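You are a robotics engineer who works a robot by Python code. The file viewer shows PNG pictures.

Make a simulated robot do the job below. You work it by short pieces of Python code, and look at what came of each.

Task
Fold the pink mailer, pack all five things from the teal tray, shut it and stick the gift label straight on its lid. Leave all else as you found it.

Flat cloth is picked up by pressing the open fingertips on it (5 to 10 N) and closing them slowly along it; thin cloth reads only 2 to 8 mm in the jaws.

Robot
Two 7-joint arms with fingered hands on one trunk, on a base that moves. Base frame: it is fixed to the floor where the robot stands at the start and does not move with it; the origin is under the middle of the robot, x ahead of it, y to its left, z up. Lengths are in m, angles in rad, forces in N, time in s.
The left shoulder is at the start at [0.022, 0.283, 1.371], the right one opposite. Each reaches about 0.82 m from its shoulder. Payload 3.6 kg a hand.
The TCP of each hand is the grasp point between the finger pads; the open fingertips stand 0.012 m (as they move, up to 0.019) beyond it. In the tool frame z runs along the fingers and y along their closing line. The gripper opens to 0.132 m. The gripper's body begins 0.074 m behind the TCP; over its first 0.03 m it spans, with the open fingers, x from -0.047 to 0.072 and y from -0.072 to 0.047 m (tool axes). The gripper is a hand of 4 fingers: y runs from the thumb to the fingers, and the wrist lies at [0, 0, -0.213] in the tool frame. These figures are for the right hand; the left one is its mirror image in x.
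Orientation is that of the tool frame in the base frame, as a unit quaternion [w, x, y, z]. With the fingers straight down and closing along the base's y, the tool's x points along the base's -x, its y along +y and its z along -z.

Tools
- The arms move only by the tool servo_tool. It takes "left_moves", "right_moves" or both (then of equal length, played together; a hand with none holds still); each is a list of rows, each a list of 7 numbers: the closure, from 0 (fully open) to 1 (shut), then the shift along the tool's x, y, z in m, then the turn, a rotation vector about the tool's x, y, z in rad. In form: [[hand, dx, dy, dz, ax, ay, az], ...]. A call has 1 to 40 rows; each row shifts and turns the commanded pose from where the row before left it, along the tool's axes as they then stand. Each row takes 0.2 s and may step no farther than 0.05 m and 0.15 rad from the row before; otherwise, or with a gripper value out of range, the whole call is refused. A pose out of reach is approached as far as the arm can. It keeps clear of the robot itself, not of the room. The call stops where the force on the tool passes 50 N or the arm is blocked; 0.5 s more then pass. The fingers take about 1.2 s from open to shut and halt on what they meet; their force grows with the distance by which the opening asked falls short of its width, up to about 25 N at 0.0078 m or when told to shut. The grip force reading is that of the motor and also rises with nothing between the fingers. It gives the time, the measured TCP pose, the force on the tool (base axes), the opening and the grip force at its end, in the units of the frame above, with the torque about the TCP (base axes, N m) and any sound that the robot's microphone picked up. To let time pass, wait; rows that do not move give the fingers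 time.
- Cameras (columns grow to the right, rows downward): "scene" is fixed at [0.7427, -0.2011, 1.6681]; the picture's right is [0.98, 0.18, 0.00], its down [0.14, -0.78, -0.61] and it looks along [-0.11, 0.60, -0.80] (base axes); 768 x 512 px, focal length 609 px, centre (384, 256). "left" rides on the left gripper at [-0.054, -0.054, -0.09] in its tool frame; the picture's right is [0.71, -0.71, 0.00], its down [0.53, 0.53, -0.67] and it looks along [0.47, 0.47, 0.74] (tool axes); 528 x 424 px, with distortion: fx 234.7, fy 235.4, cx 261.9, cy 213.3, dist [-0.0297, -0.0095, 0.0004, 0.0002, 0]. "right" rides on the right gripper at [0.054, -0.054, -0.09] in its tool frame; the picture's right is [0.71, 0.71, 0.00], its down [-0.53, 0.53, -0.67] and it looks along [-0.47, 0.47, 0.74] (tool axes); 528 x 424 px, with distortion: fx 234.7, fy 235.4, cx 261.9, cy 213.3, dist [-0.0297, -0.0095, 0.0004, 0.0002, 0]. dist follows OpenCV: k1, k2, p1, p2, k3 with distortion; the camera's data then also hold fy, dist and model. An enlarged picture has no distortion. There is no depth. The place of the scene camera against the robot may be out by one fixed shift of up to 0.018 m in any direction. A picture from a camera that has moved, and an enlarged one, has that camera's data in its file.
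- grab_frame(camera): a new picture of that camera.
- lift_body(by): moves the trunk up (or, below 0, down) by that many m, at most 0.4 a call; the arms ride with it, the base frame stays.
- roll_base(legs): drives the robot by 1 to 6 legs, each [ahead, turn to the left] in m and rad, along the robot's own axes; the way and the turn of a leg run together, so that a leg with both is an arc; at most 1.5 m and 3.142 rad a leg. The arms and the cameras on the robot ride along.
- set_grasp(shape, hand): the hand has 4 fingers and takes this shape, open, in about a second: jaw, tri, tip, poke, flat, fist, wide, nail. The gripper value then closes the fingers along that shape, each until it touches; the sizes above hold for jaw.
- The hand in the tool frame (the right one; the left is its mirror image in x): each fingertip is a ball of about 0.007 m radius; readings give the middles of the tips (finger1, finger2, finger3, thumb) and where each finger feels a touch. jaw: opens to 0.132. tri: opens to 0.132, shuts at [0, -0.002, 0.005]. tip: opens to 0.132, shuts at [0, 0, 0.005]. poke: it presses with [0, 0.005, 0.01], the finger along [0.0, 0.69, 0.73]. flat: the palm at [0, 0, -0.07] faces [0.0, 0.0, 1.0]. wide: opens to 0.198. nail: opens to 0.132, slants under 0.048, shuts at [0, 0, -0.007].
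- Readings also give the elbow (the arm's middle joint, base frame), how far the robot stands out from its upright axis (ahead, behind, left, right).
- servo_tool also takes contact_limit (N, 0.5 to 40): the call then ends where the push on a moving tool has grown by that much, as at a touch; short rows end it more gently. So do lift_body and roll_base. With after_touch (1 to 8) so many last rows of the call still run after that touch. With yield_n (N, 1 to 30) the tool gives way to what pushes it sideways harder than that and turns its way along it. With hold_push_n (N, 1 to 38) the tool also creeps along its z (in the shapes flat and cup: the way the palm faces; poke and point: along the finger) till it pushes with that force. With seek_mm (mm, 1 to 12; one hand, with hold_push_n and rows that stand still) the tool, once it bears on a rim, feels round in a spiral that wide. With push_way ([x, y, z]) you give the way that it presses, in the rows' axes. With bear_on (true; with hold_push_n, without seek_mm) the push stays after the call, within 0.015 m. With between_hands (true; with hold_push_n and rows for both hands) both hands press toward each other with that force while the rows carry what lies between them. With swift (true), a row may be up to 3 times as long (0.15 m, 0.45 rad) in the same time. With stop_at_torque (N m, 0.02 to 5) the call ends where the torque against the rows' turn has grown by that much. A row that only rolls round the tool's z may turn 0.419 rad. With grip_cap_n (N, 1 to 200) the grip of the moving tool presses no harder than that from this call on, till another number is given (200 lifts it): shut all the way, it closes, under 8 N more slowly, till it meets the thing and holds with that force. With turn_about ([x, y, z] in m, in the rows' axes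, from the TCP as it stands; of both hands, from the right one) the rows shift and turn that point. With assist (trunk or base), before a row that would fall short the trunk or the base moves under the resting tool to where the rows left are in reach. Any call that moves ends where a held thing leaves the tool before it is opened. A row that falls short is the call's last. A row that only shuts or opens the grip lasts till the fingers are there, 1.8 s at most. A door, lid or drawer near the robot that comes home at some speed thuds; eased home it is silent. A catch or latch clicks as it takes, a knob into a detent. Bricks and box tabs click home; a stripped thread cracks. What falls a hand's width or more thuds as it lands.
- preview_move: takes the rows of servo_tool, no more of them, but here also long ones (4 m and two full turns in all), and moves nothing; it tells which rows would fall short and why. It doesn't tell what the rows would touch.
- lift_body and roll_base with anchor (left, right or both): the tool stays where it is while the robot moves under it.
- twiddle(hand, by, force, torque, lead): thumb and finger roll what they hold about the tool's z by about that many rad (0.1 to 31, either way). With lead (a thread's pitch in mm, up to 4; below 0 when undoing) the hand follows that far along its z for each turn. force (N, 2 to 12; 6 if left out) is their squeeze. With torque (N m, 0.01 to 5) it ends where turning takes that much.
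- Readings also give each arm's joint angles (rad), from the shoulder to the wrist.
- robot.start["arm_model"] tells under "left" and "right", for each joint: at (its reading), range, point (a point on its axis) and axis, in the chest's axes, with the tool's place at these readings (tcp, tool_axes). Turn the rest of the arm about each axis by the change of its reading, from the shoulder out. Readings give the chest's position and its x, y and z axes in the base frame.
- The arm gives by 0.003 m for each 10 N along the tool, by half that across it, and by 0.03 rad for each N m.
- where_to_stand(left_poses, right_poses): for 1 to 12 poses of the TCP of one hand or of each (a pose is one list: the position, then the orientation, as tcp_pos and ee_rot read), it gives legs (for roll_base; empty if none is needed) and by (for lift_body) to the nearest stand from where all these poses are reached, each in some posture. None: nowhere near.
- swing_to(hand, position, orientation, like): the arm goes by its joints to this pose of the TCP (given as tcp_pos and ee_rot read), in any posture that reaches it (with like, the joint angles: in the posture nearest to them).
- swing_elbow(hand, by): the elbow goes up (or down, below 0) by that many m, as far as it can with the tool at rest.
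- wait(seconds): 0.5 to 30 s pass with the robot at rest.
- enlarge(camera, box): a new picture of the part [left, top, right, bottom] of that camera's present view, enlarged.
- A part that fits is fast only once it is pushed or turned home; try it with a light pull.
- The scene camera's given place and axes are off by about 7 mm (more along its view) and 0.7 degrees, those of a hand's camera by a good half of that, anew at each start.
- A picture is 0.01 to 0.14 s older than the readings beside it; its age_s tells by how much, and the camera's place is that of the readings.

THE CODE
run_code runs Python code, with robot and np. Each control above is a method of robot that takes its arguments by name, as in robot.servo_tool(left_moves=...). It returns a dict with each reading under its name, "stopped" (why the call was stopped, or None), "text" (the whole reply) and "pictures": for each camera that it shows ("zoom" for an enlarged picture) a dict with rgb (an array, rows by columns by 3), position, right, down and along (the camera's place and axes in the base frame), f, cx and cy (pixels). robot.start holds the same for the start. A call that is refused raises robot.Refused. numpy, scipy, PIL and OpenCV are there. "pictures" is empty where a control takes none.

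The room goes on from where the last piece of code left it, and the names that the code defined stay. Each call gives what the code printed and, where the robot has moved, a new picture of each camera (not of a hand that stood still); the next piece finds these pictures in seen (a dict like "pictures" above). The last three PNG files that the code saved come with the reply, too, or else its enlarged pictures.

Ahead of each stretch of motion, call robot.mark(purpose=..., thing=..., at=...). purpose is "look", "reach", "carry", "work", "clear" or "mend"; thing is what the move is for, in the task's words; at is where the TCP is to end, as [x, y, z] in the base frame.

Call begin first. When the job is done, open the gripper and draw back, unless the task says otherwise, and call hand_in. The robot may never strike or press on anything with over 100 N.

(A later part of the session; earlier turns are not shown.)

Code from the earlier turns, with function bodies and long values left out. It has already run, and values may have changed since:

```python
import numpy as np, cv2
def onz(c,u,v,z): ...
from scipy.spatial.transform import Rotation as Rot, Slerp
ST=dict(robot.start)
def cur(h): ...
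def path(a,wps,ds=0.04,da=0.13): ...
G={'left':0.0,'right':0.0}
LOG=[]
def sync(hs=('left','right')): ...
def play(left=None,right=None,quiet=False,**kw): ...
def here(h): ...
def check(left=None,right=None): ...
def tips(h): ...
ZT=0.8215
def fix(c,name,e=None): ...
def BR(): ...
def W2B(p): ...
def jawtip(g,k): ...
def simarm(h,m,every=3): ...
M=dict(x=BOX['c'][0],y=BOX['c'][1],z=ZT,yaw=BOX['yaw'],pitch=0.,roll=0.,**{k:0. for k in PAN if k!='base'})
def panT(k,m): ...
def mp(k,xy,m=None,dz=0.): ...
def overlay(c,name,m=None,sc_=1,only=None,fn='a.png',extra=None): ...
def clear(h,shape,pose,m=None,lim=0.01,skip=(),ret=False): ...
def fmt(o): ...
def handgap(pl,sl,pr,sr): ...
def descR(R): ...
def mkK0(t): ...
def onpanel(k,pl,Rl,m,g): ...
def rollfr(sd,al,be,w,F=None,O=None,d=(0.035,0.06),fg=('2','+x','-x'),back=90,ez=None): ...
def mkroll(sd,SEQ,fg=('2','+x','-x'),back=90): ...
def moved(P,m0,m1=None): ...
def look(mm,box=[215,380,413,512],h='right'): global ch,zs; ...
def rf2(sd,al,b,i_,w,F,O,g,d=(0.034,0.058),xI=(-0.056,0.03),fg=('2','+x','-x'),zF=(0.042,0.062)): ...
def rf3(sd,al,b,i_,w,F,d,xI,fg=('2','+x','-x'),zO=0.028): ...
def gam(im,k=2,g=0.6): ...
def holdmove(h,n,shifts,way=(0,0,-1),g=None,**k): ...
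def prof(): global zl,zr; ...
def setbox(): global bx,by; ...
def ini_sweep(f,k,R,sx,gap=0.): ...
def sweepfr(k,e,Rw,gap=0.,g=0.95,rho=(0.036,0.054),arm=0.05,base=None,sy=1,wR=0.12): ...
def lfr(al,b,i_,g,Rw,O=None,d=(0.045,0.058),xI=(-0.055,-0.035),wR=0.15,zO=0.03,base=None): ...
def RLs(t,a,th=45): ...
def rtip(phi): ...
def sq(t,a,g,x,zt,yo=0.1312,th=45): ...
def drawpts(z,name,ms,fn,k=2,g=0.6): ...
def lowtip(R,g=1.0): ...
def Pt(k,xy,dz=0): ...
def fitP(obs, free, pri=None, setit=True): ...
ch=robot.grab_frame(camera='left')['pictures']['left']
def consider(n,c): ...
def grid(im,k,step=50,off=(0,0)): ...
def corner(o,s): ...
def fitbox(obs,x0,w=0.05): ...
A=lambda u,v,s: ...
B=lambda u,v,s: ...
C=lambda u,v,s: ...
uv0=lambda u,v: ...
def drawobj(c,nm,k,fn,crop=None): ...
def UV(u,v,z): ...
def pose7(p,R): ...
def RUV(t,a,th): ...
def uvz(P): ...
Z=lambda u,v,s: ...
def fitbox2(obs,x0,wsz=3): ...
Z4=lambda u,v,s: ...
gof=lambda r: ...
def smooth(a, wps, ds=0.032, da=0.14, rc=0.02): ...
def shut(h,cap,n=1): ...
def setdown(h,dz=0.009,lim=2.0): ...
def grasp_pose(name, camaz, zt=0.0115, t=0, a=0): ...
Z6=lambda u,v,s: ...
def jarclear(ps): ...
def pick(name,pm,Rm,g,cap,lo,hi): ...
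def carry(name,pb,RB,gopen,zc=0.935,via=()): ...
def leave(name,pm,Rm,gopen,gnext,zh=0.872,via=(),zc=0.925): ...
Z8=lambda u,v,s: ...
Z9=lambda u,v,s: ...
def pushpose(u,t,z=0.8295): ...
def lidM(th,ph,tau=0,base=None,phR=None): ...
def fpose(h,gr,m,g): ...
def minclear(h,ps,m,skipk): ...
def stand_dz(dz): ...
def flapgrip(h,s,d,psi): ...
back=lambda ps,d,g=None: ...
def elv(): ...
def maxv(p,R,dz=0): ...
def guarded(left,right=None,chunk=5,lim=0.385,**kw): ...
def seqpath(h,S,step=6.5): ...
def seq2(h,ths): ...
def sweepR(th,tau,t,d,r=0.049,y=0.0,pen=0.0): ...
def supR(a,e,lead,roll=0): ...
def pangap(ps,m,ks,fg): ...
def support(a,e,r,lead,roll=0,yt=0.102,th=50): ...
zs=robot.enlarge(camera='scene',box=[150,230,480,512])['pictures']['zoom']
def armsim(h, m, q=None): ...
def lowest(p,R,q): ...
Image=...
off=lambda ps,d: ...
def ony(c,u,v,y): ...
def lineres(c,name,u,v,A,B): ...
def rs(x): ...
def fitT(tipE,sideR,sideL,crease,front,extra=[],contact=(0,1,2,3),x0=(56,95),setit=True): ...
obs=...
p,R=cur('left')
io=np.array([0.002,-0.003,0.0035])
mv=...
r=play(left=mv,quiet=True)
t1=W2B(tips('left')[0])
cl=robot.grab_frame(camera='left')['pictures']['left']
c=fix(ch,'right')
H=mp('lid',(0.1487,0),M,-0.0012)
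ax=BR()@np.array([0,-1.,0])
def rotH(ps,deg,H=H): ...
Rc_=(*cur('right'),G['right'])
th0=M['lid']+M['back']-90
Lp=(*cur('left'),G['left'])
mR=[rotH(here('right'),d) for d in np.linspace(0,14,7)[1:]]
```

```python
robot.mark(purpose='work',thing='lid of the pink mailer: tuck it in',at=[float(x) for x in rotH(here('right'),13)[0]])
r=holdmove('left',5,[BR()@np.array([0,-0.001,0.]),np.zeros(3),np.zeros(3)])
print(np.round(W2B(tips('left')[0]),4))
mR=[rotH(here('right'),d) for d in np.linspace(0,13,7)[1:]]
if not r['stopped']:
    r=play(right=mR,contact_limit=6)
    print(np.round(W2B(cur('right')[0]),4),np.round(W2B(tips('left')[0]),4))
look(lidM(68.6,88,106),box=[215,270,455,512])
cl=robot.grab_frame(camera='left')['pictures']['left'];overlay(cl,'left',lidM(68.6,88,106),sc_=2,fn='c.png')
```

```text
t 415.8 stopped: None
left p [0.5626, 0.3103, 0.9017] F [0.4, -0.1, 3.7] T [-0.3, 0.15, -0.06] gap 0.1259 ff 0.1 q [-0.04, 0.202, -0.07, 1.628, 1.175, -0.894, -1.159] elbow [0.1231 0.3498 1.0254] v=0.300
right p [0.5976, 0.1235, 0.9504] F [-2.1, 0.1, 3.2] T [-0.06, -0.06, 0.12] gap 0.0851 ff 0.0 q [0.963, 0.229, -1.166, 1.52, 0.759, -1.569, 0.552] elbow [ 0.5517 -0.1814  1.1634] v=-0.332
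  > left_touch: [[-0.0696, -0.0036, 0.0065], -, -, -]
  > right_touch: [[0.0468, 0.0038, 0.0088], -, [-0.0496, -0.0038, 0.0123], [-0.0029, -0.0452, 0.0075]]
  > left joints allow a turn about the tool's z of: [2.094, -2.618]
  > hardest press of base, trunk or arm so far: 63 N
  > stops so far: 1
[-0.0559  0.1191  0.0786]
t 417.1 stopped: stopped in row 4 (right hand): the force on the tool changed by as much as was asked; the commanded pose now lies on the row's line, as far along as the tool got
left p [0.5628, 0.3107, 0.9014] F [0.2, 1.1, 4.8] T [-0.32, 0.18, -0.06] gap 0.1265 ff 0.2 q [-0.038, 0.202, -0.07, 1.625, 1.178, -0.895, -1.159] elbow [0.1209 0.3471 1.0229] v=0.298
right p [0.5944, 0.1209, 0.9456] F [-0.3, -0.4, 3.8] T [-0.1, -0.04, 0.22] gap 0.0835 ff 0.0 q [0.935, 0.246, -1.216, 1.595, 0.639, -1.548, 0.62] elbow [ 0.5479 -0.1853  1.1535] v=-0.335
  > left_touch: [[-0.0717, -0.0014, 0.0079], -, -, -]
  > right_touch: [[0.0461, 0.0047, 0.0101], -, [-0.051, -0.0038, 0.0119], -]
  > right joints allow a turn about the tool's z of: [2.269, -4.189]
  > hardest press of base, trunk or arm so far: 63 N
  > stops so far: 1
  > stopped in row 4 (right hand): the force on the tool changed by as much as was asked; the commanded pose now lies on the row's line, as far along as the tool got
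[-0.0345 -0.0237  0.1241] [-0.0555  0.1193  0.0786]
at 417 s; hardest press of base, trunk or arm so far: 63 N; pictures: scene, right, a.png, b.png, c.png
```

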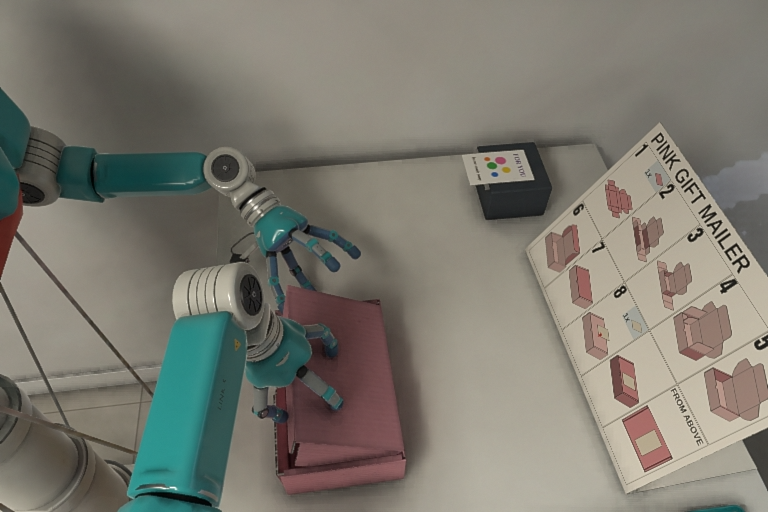

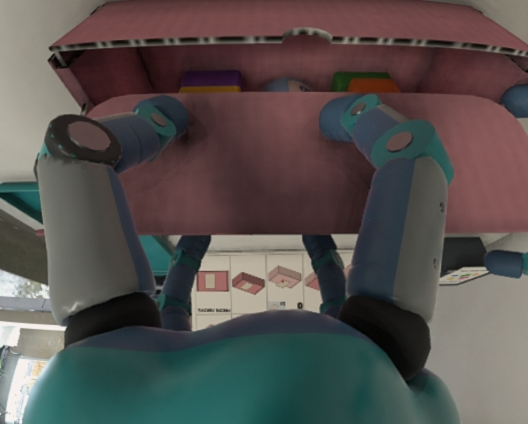

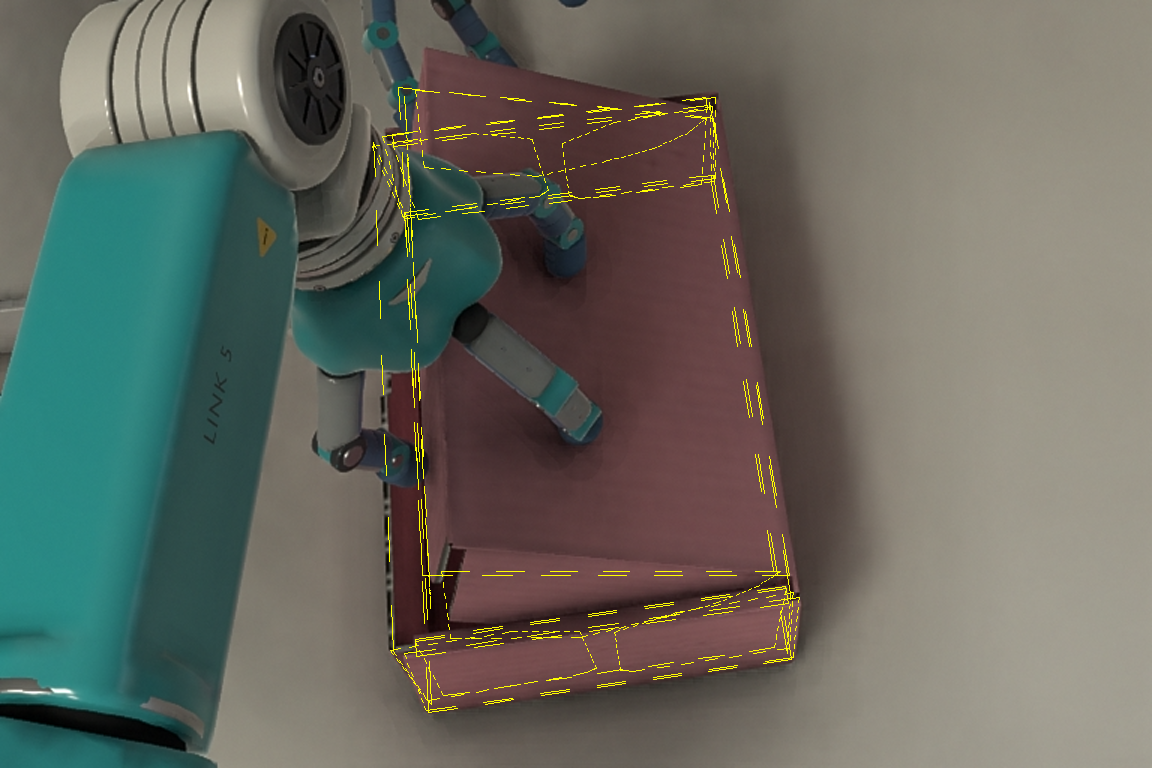

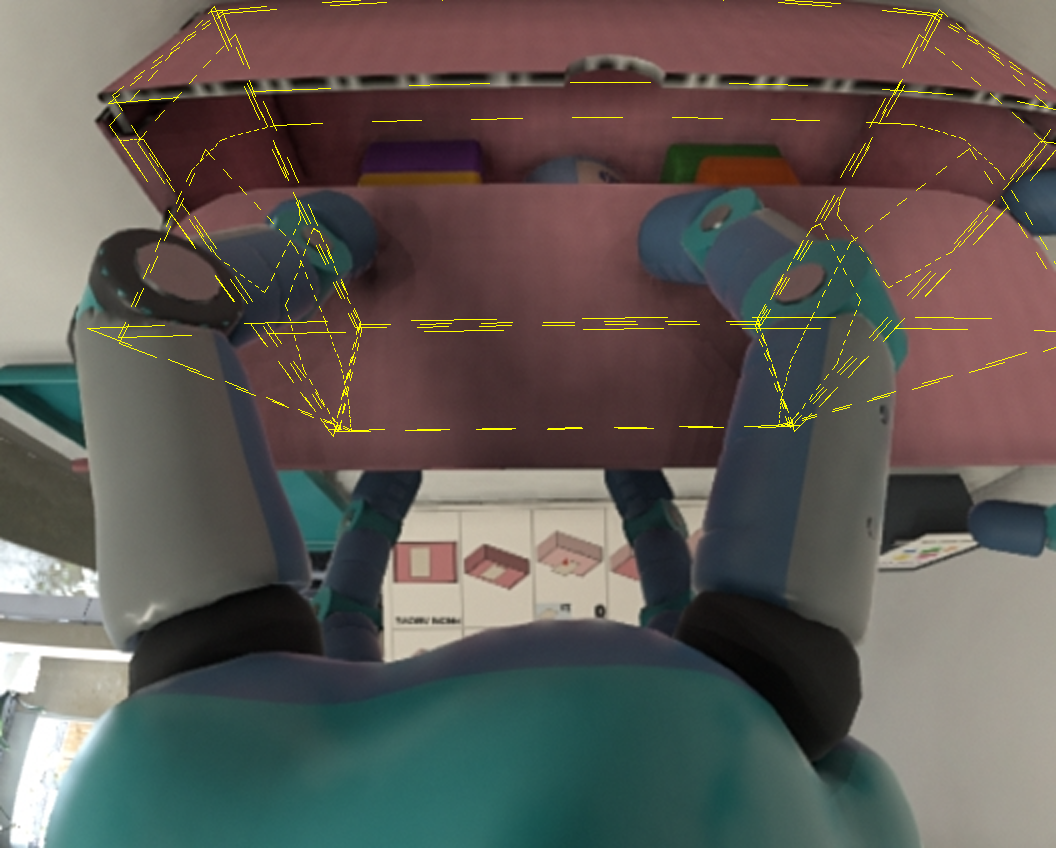

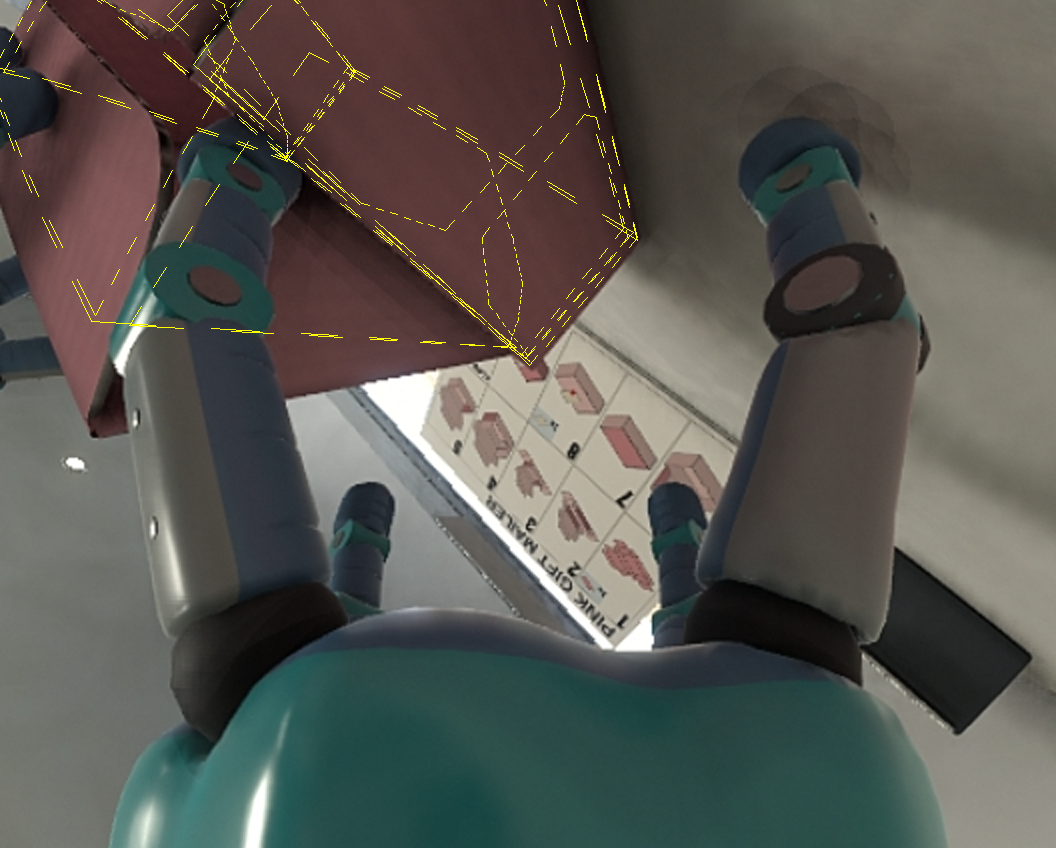

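```python
def zoom(cam,box,fn,g=0.65,sc=2):
    z=robot.enlarge(camera=cam,box=box)['pictures']['zoom']
    im=cv2.resize(z['rgb'],None,fx=sc,fy=sc,interpolation=cv2.INTER_CUBIC);Image.fromarray((255*(im/255.)**g).astype(np.uint8)).save(fn);return z
z1=zoom('right',[20,20,170,140],'a.png');z2=zoom('right',[408,30,528,126],'b.png');z3=zoom('scene',[265,410,415,510],'c.png',sc=1.5)
for l in LOG[-2:]: print(l['text'] if isinstance(l,dict) else l)
```

```text
time: 415.8
left_tcp_pos: [0.5626, 0.3103, 0.9017]
left_ee_rot: [0.47, 0.743, 0.405, 0.251]
left_ft_force: [0.4, -0.1, 3.7]
left_mean force: [-0.25, 1.05, 3.3]
left_still pressing with: 5
left_torque: [-0.3, 0.15, -0.06]
left_finger_gap: 0.1259
left_finger_force: 0.1
left_shape: jaw
left_fingertips: [[-0.0696, 0.0001, 0.0051], [0.0002, 0.0705, 0.005], [0.0682, -0.0005, 0.0055], [0.0001, -0.0702, 0.0061]]
left_touch: [[-0.0696, -0.0036, 0.0065], -, -, -]
left_joint angles: [-0.04, 0.202, -0.07, 1.628, 1.175, -0.894, -1.159]
left_elbow: [0.1231, 0.3498, 1.0254]
right_tcp_pos: [0.5976, 0.1235, 0.9504]
right_ee_rot: [0.091, 0.237, 0.966, 0.053]
right_ft_force: [-2.1, 0.1, 3.2]
right_mean force: [-2.32, 0.29, 2.8]
right_torque: [-0.06, -0.06, 0.12]
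right_finger_gap: 0.0851
right_finger_force: 0.0
right_shape: jaw
right_fingertips: [[0.0491, -0.0002, 0.0049], [-0.0006, 0.0486, 0.0058], [-0.0483, -0.0007, 0.005], [-0.0003, -0.0491, 0.0064]]
right_touch: [[0.0468, 0.0038, 0.0088], -, [-0.0496, -0.0038, 0.0123], [-0.0029, -0.0452, 0.0075]]
right_joint angles: [0.963, 0.229, -1.166, 1.52, 0.759, -1.569, 0.552]
right_elbow: [0.5517, -0.1814, 1.1634]
left joints allow a turn about the tool's z of: [2.094, -2.618]
trunk travel left (down, up): [-0.607, 0.069]
robot x, y, heading: [0.1912, 0.0074, 0.288]
stands out: [0.514, 0.255, 0.399, 0.357]
chest position: [0.1871, 0.0067, 1.3298]
chest axes: [[0.9585, 0.2852, -0.0012], [-0.2852, 0.9585, -0.0001], [0.0011, 0.0005, 1.0]]
hardest press of base, trunk or arm so far: 63 N
stops so far: 1
time: 417.1
left_tcp_pos: [0.5628, 0.3107, 0.9014]
left_ee_rot: [0.47, 0.742, 0.407, 0.25]
left_ft_force: [0.2, 1.1, 4.8]
left_still pressing with: 5
left_torque: [-0.32, 0.18, -0.06]
left_finger_gap: 0.1265
left_finger_force: 0.2
left_shape: jaw
left_fingertips: [[-0.0696, 0.0001, 0.0051], [0.0002, 0.0705, 0.005], [0.0682, -0.0005, 0.0055], [0.0001, -0.0702, 0.0061]]
left_touch: [[-0.0717, -0.0014, 0.0079], -, -, -]
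left_joint angles: [-0.038, 0.202, -0.07, 1.625, 1.178, -0.895, -1.159]
left_elbow: [0.1209, 0.3471, 1.0229]
right_tcp_pos: [0.5944, 0.1209, 0.9456]
right_ee_rot: [0.133, 0.234, 0.96, 0.084]
right_ft_force: [-0.3, -0.4, 3.8]
right_torque: [-0.1, -0.04, 0.22]
right_finger_gap: 0.0835
right_finger_force: 0.0
right_shape: jaw
right_fingertips: [[0.0468, -0.0003, 0.0058], [-0.0006, 0.0486, 0.0058], [-0.0483, -0.0007, 0.005], [0.0002, -0.0489, 0.0057]]
right_touch: [[0.0461, 0.0047, 0.0101], -, [-0.051, -0.0038, 0.0119], -]
right_joint angles: [0.935, 0.246, -1.216, 1.595, 0.639, -1.548, 0.62]
right_elbow: [0.5479, -0.1853, 1.1535]
right joints allow a turn about the tool's z of: [2.269, -4.189]
trunk travel left (down, up): [-0.607, 0.069]
robot x, y, heading: [0.1912, 0.0074, 0.288]
stands out: [0.515, 0.255, 0.399, 0.36]
chest position: [0.1871, 0.0066, 1.3297]
chest axes: [[0.9585, 0.2852, -0.0012], [-0.2852, 0.9585, -0.0001], [0.0011, 0.0004, 1.0]]
hardest press of base, trunk or arm so far: 63 N
stops so far: 1
stopped in row 4 (right hand): the force on the tool changed by as much as was asked; the commanded pose now lies on the row's line, as far along as the tool got
at 417 s; hardest press of base, trunk or arm so far: 63 N; pictures: a.png, b.png, c.png
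```

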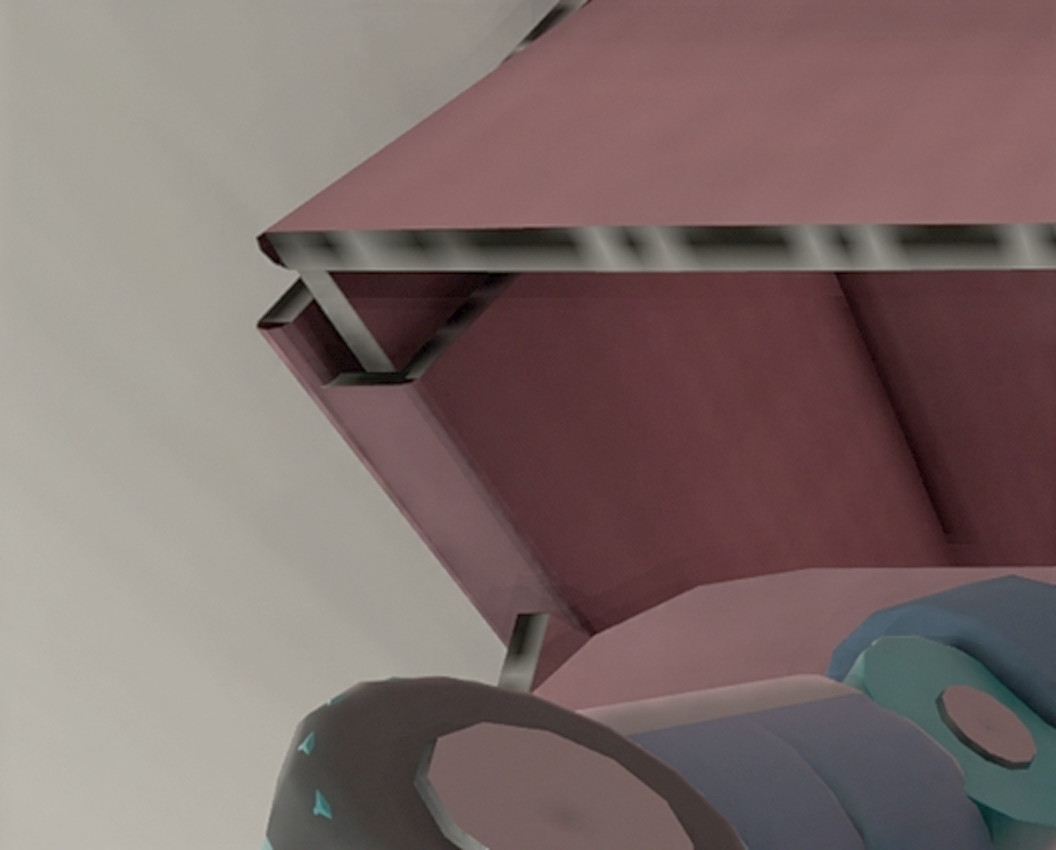

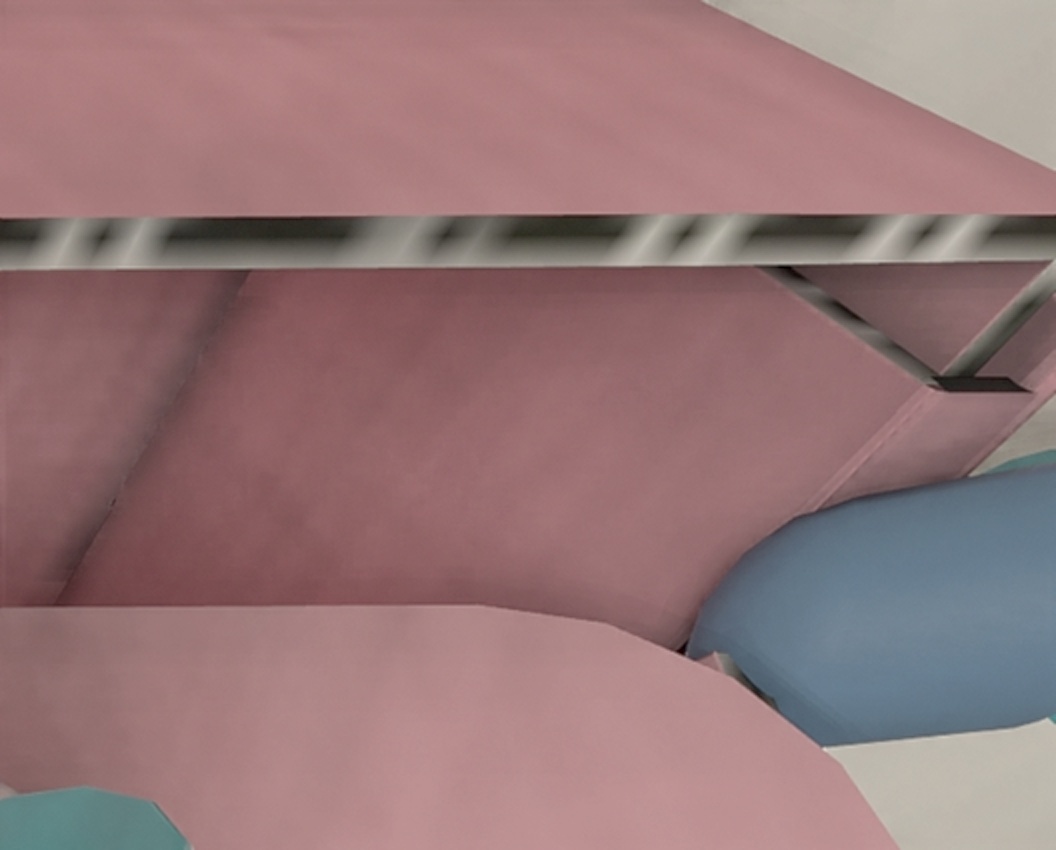

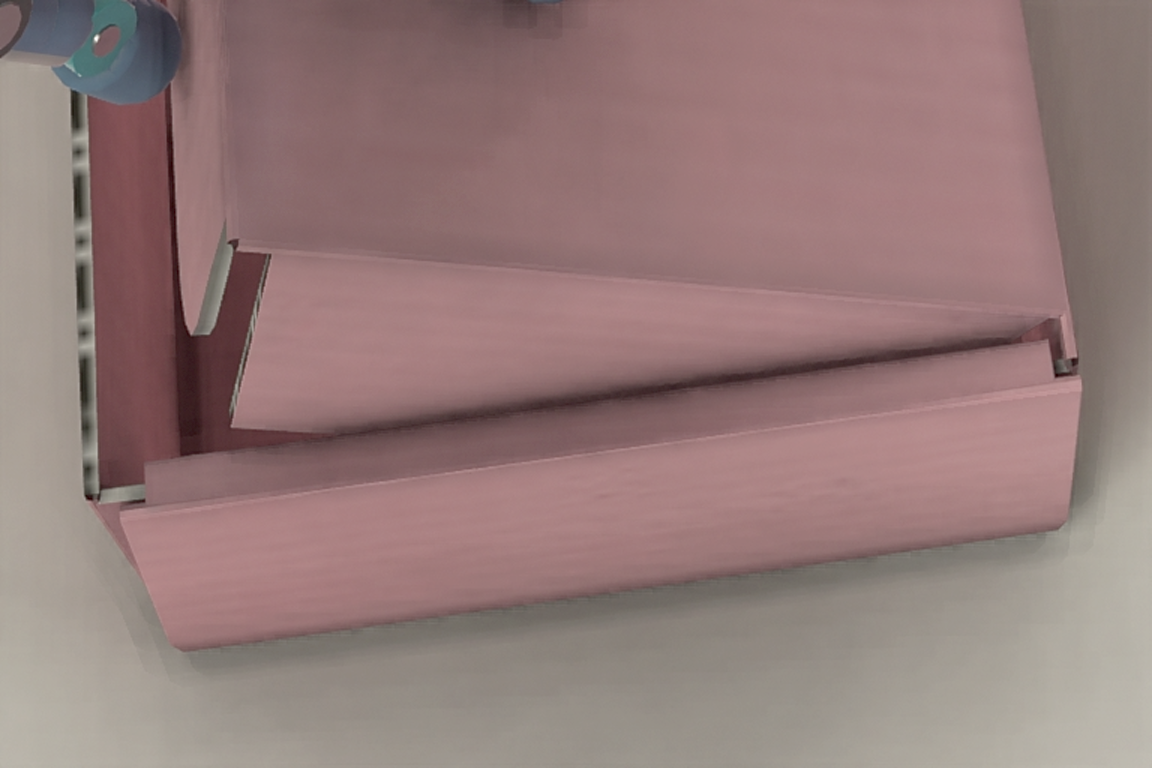

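```python
Lp=here('left')
mv=[off(Lp,d) for d in ((0,0.001,0.003),(-0.001,0.008,0.005),(-0.003,0.018,0.008),(-0.005,0.026,0.010))]
robot.mark(purpose='clear',thing='left wall of the pink mailer',at=[float(x) for x in mv[-1][0]])
r=play(left=mv,quiet=True);sync()
print(r['stopped'],np.round(W2B(tips('left')[0]),4),ST['left_ft_force'],ST['right_ft_force'],np.round(W2B(cur('right')[0]),4))
g=G['right']
mR=path(here('right'),[rotH(Rc_,7),rotH(Rc_,10),rotH(Rc_,13)],0.004,0.04)
print(len(mR))
if not r['stopped'] and check(right=mR):
    robot.mark(purpose='work',thing='lid of the pink mailer: tuck it in',at=[float(x) for x in mR[-1][0]])
    r=play(right=mR,contact_limit=6);print(np.round(W2B(cur('right')[0]),4))
look(lidM(68.6,88,106),box=[215,270,455,512])
cl=robot.grab_frame(camera='left')['pictures']['left'];overlay(cl,'left',lidM(68.6,88,106),sc_=2,fn='c.png')
```

```text
None [-0.0611  0.1449  0.0849] [-0.4, -0.5, -0.7] [-0.9, -1.0, 3.4] [-0.0344 -0.024   0.1241]
7
PREVIEW: every row is in reach
t 420.2 stopped: None
left p [0.5494, 0.3323, 0.9088] F [0.3, -0.6, 0.6] T [-0.03, 0.02, 0.0] gap 0.1257 ff 0.0 q [-0.061, 0.253, -0.038, 1.662, 1.222, -0.923, -1.169] elbow [0.1095 0.3593 1.0249] v=0.313
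right p [0.5846, 0.1209, 0.925] F [0.7, -0.8, 3.0] T [-0.13, -0.11, 0.21] gap 0.0843 ff 0.0 q [0.888, 0.237, -1.307, 1.632, 0.461, -1.522, 0.714] elbow [ 0.537  -0.1933  1.144 ] v=-0.339
  > right_touch: [[0.0466, 0.0044, 0.0092], -, [-0.0502, -0.0036, 0.0122], [-0.0031, -0.0448, 0.0074]]
  > right joints allow a turn about the tool's z of: [2.269, -4.189]
  > hardest press of base, trunk or arm so far: 63 N
  > stops so far: 1
[-0.0438 -0.0206  0.1035]
at 420 s; hardest press of base, trunk or arm so far: 63 N; pictures: scene, right, left, a.png, b.png, c.png
```

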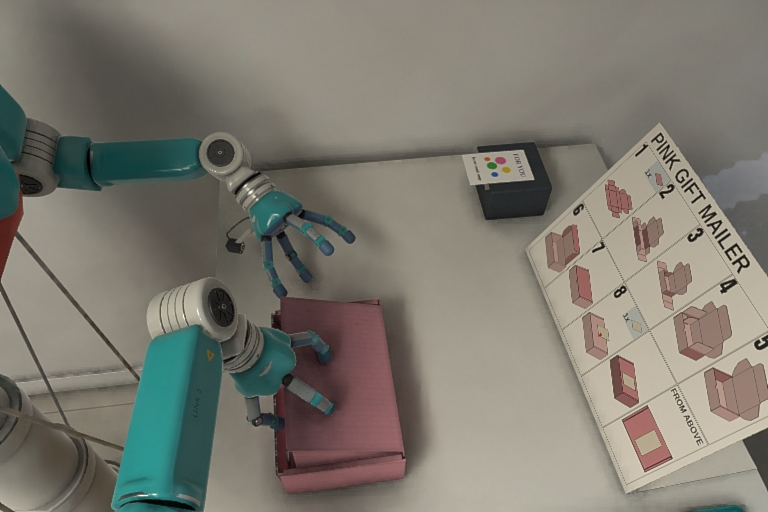

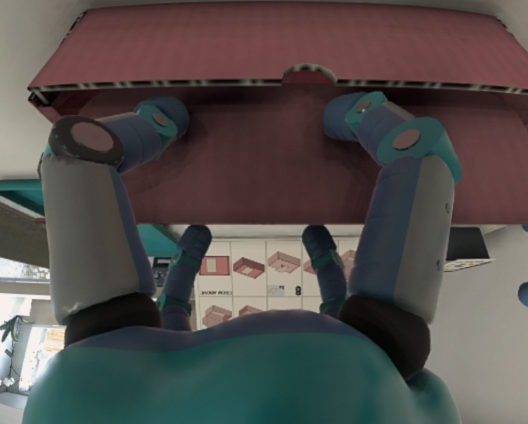

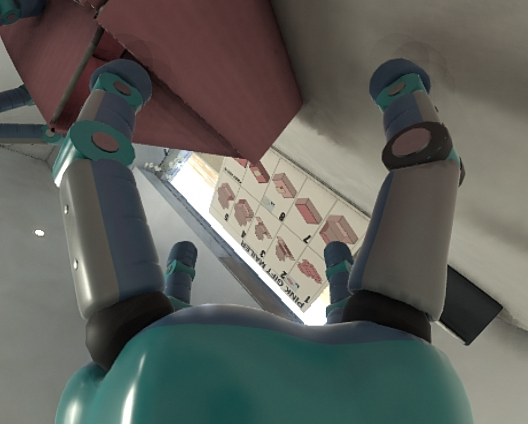

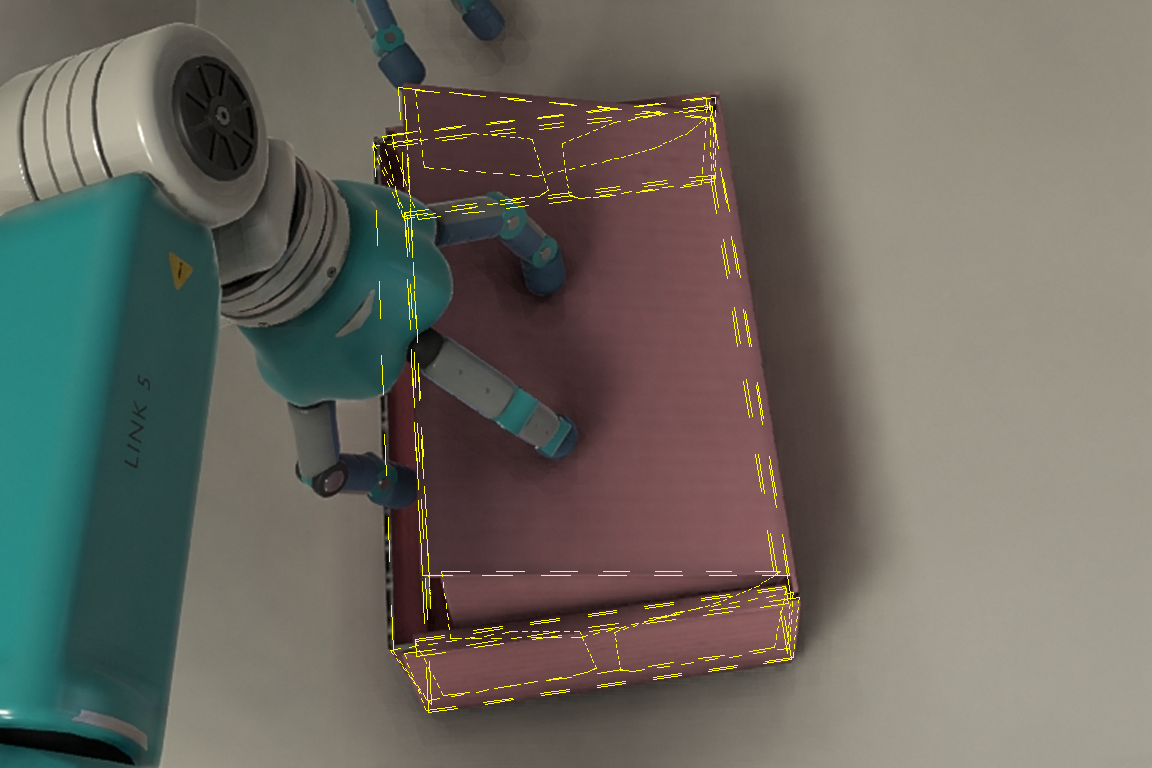

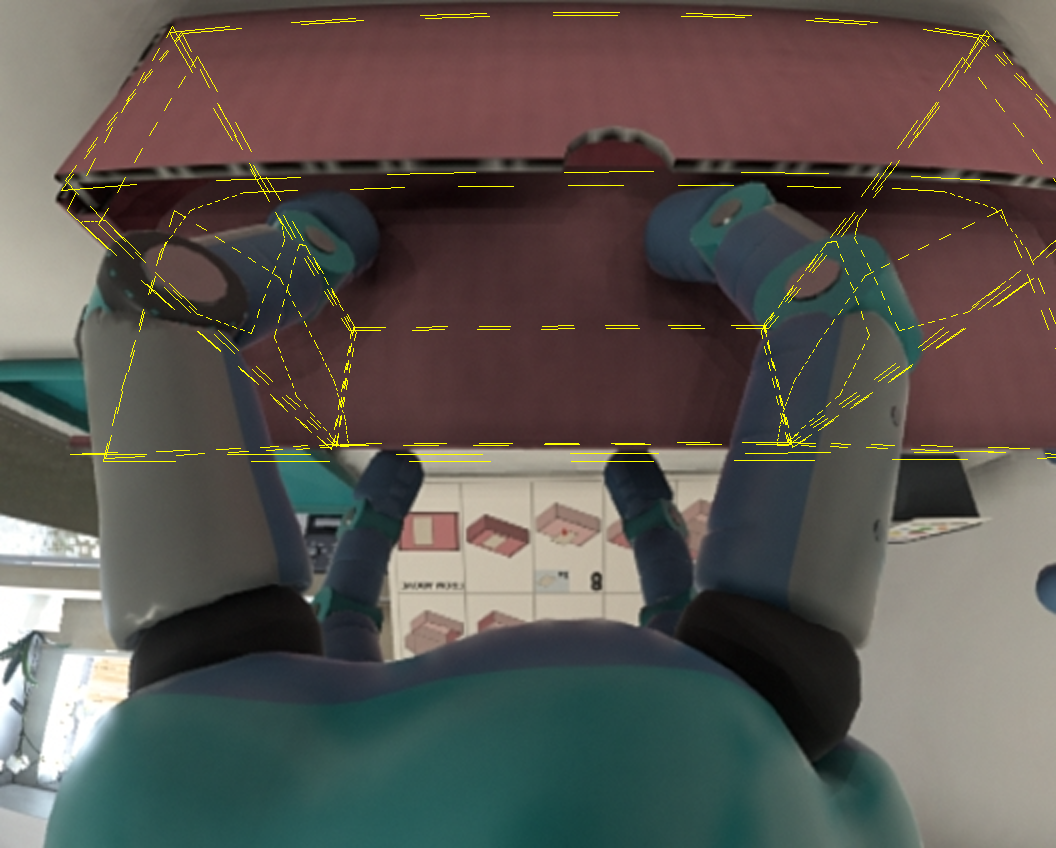

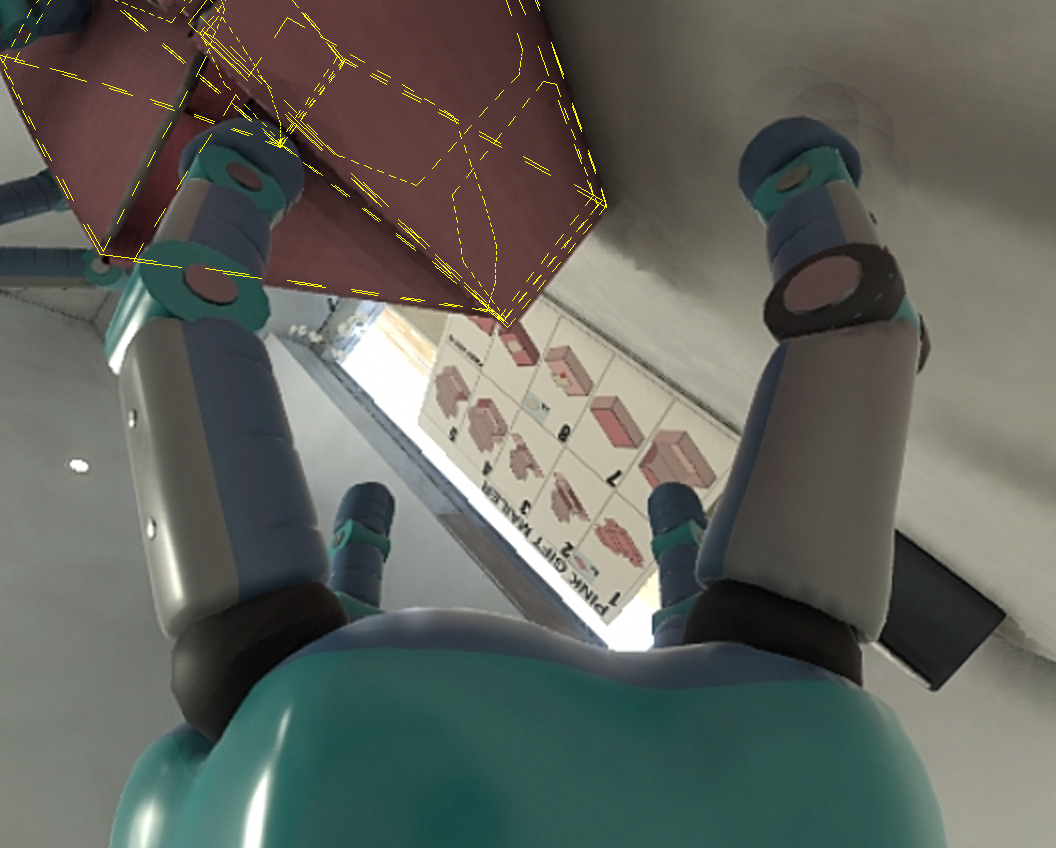

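```python
M.update(lid=69.3+90-M['back'],tuck=106,flL=88,flR=88)
pc,Rcur=cur('right');g=G['right'];rear=(jawtip(g,'2')+jawtip(g,'-x'))/2
P0=pc+Rcur@rear;print(np.round(W2B(P0),4),descR(Rcur) if 'descR' in globals() else '')
R_,t_=panT('lid',M);print('on lid',np.round((P0-t_)@R_-[0.1487,0,0],4))
def lidpush(th,t):
    Q=Rot.from_rotvec(ax*np.radians(th-69.3)).as_matrix();P=H+Q@(P0-H);R=RLs(t,0,-135);return (P-R@rear,R,g)
K=[(70,19),(71,12),(73,5),(76,0),(80,-3),(84,-4),(87,-4),(89,-4),(91,-4)]
mP=[lidpush(*k) for k in K];Lp=(*cur('left'),G['left'])
for k,ps in zip(K,mP):
    m=lidM(k[0],88,96);print(k,np.round(W2B(ps[0]),4),fmt(clear('right','jaw',ps,m,0.01)),handgap(Lp,'jaw',ps,'jaw')[0])
mP2=path(here('right'),mP,0.012,0.13);print(len(mP2));check(right=mP2);simarm('right',mP2)
```

```text
[-0.0103 -0.0213  0.1138] (25, -1, 45)
on lid [ 0.0955 -0.0213 -0.0108]
(70, 19) [-0.0452 -0.0213  0.1061] t_d/tuck:-4 +x_d/tuck:-4 2_d/lid:1 -x_d/lid:1 0.112
(71, 12) [-0.0465 -0.0213  0.1089] t_d/tuck:1 +x_d/tuck:1 -x_d/lid:1 2_d/lid:1 0.113
(73, 5) [-0.0479 -0.0213  0.1101] 2_d/lid:1 -x_d/lid:1 +x_d/tuck:5 t_d/tuck:5 +x_d/lid:10 t_d/lid:10 0.115
(76, 0) [-0.0494 -0.0213  0.1084] 2_d/lid:1 -x_d/lid:1 +x_d/tuck:6 t_d/tuck:6 +x_d/lid:7 t_d/lid:7 0.115
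(80, -3) [-0.0511 -0.0213  0.1039] -x_d/lid:1 2_d/lid:1 +x_d/lid:7 t_d/lid:7 +x_d/tuck:7 t_d/tuck:7 0.115
(84, -4) [-0.0526 -0.0213  0.0979] 2_d/lid:1 -x_d/lid:1 +x_d/lid:9 t_d/lid:9 t_d/tuck:9 +x_d/tuck:9 0.114
(87, -4) [-0.0535 -0.0213  0.093 ] 2_d/lid:1 -x_d/lid:1 0.113
(89, -4) [-0.0539 -0.0213  0.0897] 2_d/lid:1 -x_d/lid:1 +x_d/front:9 t_d/front:9 0.113
(91, -4) [-0.0543 -0.0213  0.0863] 2_d/lid:1 -x_d/lid:1 +x_d/front:6 t_d/front:6 0.113
9
PREVIEW: every row is in reach
0 [ 0.9   0.24 -1.26  1.59  0.59 -1.51  0.63] e0.0000 elbow u0.464 v-0.338 z1.148
3 [ 0.95  0.18 -1.13  1.36  0.93 -1.57  0.42] e0.0000 elbow u0.473 v-0.318 z1.160
6 [ 0.94  0.15 -1.13  1.27  0.97 -1.56  0.36] e0.0000 elbow u0.470 v-0.310 z1.157
8 [ 0.93  0.15 -1.13  1.26  0.97 -1.54  0.36] e0.0000 elbow u0.469 v-0.309 z1.154
at 420 s; hardest press of base, trunk or arm so far: 63 N; pictures: scene
```

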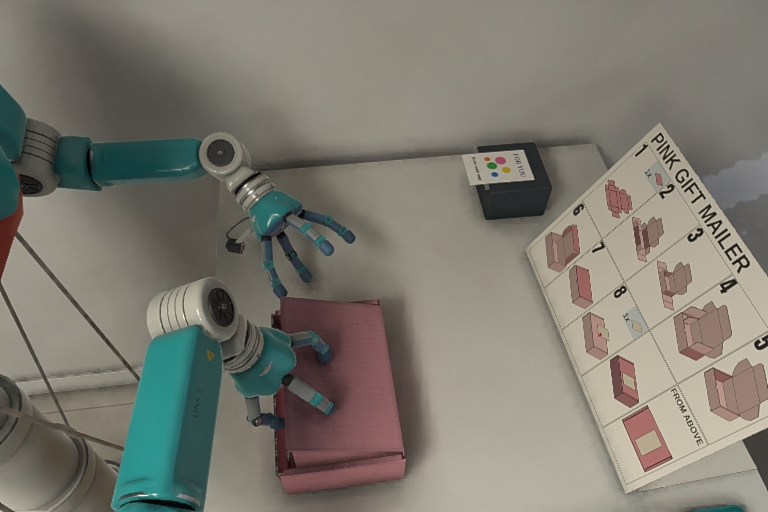

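```python
robot.mark(purpose='work',thing='lid of the pink mailer: push it shut',at=[float(x) for x in mP2[-1][0]])
r=play(right=mP2[:-1],contact_limit=12);print(np.round(W2B(cur('right')[0]),4),np.round([W2B(t) for t in tips('right')],4))
look(lidM(88,88,92),box=[215,270,455,512])
cl=robot.grab_frame(camera='left')['pictures']['left'];overlay(cl,'left',lidM(88,88,92),sc_=2,fn='c.png')
```

```text
t 422.4 stopped: None
left p [0.5496, 0.3325, 0.9087] F [0.2, -0.2, 0.6] T [0.01, 0.0, 0.01] gap 0.1257 ff 0.0 q [-0.061, 0.253, -0.038, 1.66, 1.222, -0.923, -1.169] elbow [0.1095 0.3593 1.0249] v=0.313
right p [0.5759, 0.1189, 0.9109] F [1.5, 0.7, 2.7] T [0.07, -0.15, 0.01] gap 0.0841 ff 0.1 q [0.935, 0.145, -1.115, 1.265, 0.96, -1.566, 0.36] elbow [ 0.5379 -0.1609  1.1556] v=-0.309
  > right_touch: [-, [-0.0039, 0.0508, 0.0135], [-0.0488, 0.0041, 0.0133], -]
  > right joints allow a turn about the tool's z of: [2.967, -3.491]
  > hardest press of base, trunk or arm so far: 63 N
  > stops so far: 1
[-0.0527 -0.0197  0.0894] [[-0.0874  0.0148  0.0859]
 [-0.0183  0.0141  0.0811]
 [-0.0201 -0.0536  0.0812]
 [-0.0881 -0.0548  0.0855]]
at 422 s; hardest press of base, trunk or arm so far: 63 N; pictures: scene, right, a.png, b.png, c.png
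```

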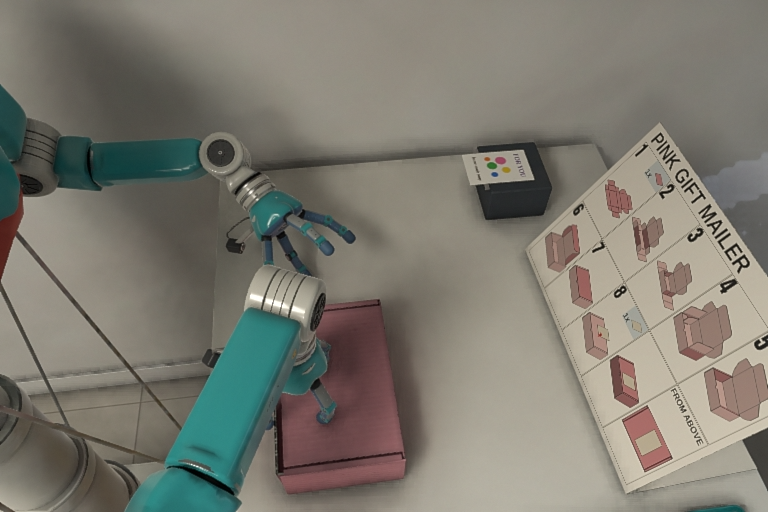

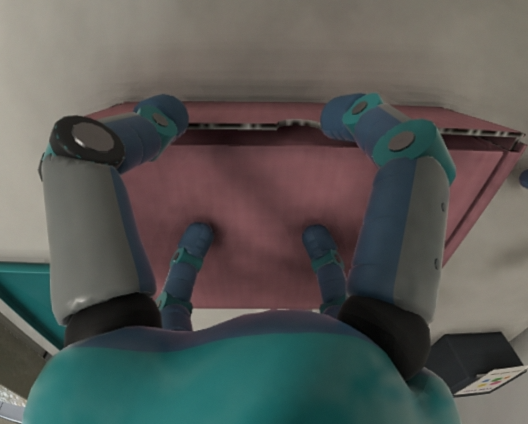

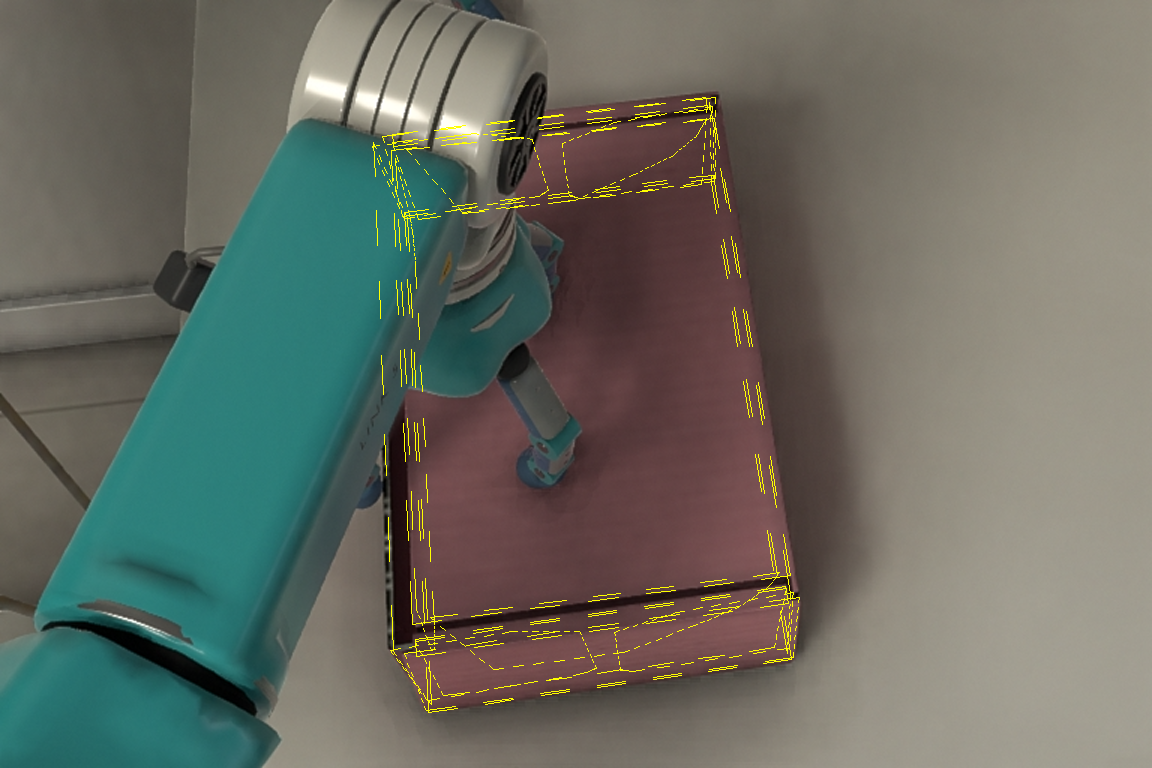

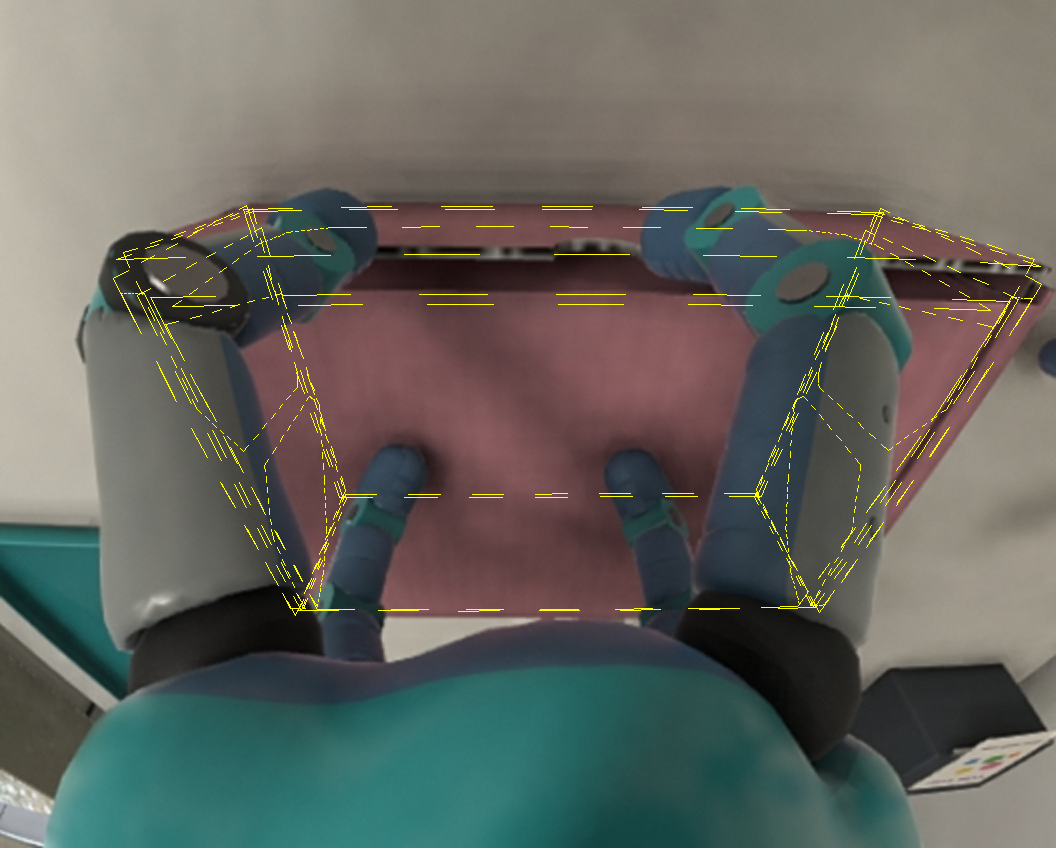

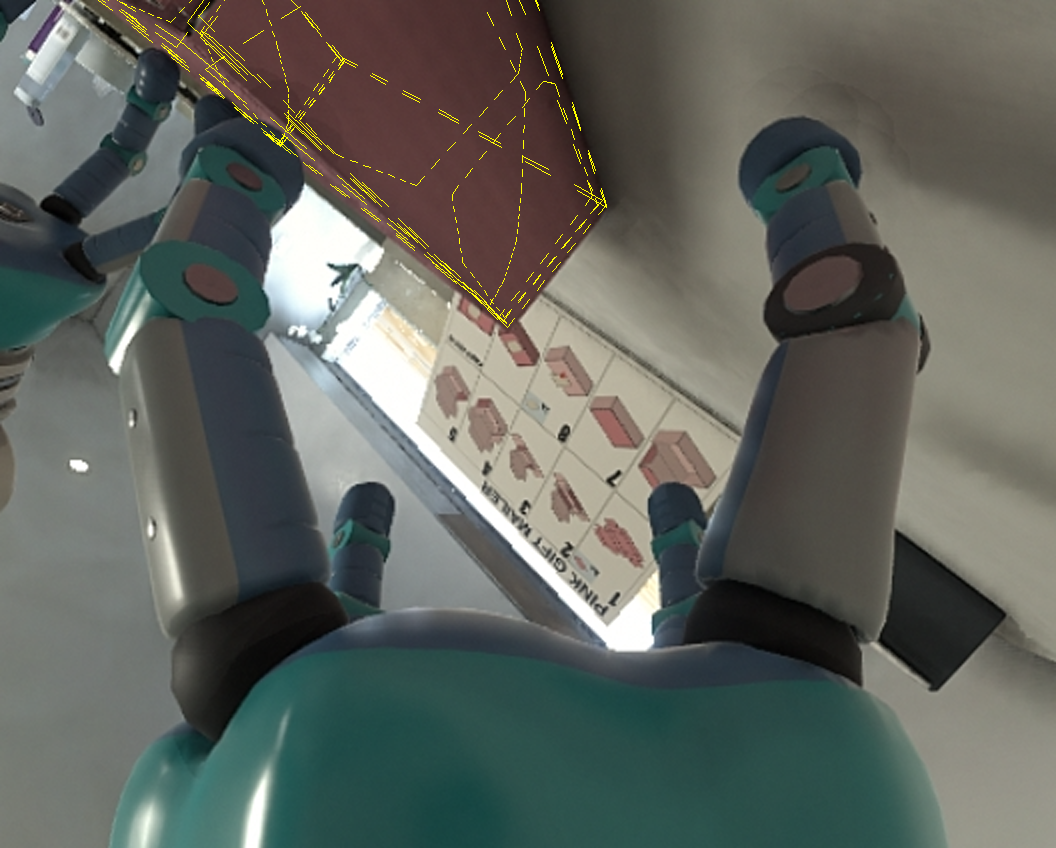

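```python
Rp=here('right')
r=play(right=[off(Rp,(0,0,-0.002*i)) for i in (1,2,3,4)],contact_limit=7);print(np.round(W2B(cur('right')[0]),4),np.round([W2B(t) for t in tips('right')],4))
look(lidM(90.5,88,88),box=[215,270,455,512])
```

```text
t 423.7 stopped: stopped in row 4 (right hand): the force on the tool changed by as much as was asked; the commanded pose now lies on the row's line, as far along as the tool got
left p [0.5505, 0.3336, 0.9084] F [0.0, -0.3, -0.8] T [0.03, -0.01, 0.02] gap 0.1257 ff 0.0 q [-0.061, 0.253, -0.04, 1.66, 1.222, -0.923, -1.169] elbow [0.1095 0.3593 1.0249] v=0.313
right p [0.5722, 0.1201, 0.9079] F [-0.2, 0.7, 3.3] T [-0.07, -0.19, 0.0] gap 0.0845 ff 0.1 q [0.932, 0.14, -1.119, 1.258, 0.955, -1.559, 0.358] elbow [ 0.5358 -0.1574  1.1542] v=-0.305
  > right_touch: [-, -, [-0.0505, 0.0038, 0.0134], -]
  > right joints allow a turn about the tool's z of: [2.967, -3.491]
  > hardest press of base, trunk or arm so far: 63 N
  > stops so far: 1
  > stopped in row 4 (right hand): the force on the tool changed by as much as was asked; the commanded pose now lies on the row's line, as far along as the tool got
[-0.0558 -0.0174  0.0864] [[-0.0905  0.0171  0.0829]
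 [-0.022   0.0163  0.0796]
 [-0.0214 -0.0509  0.0783]
 [-0.0912 -0.0525  0.0825]]
at 424 s; hardest press of base, trunk or arm so far: 63 N; pictures: scene, a.png, b.png
```

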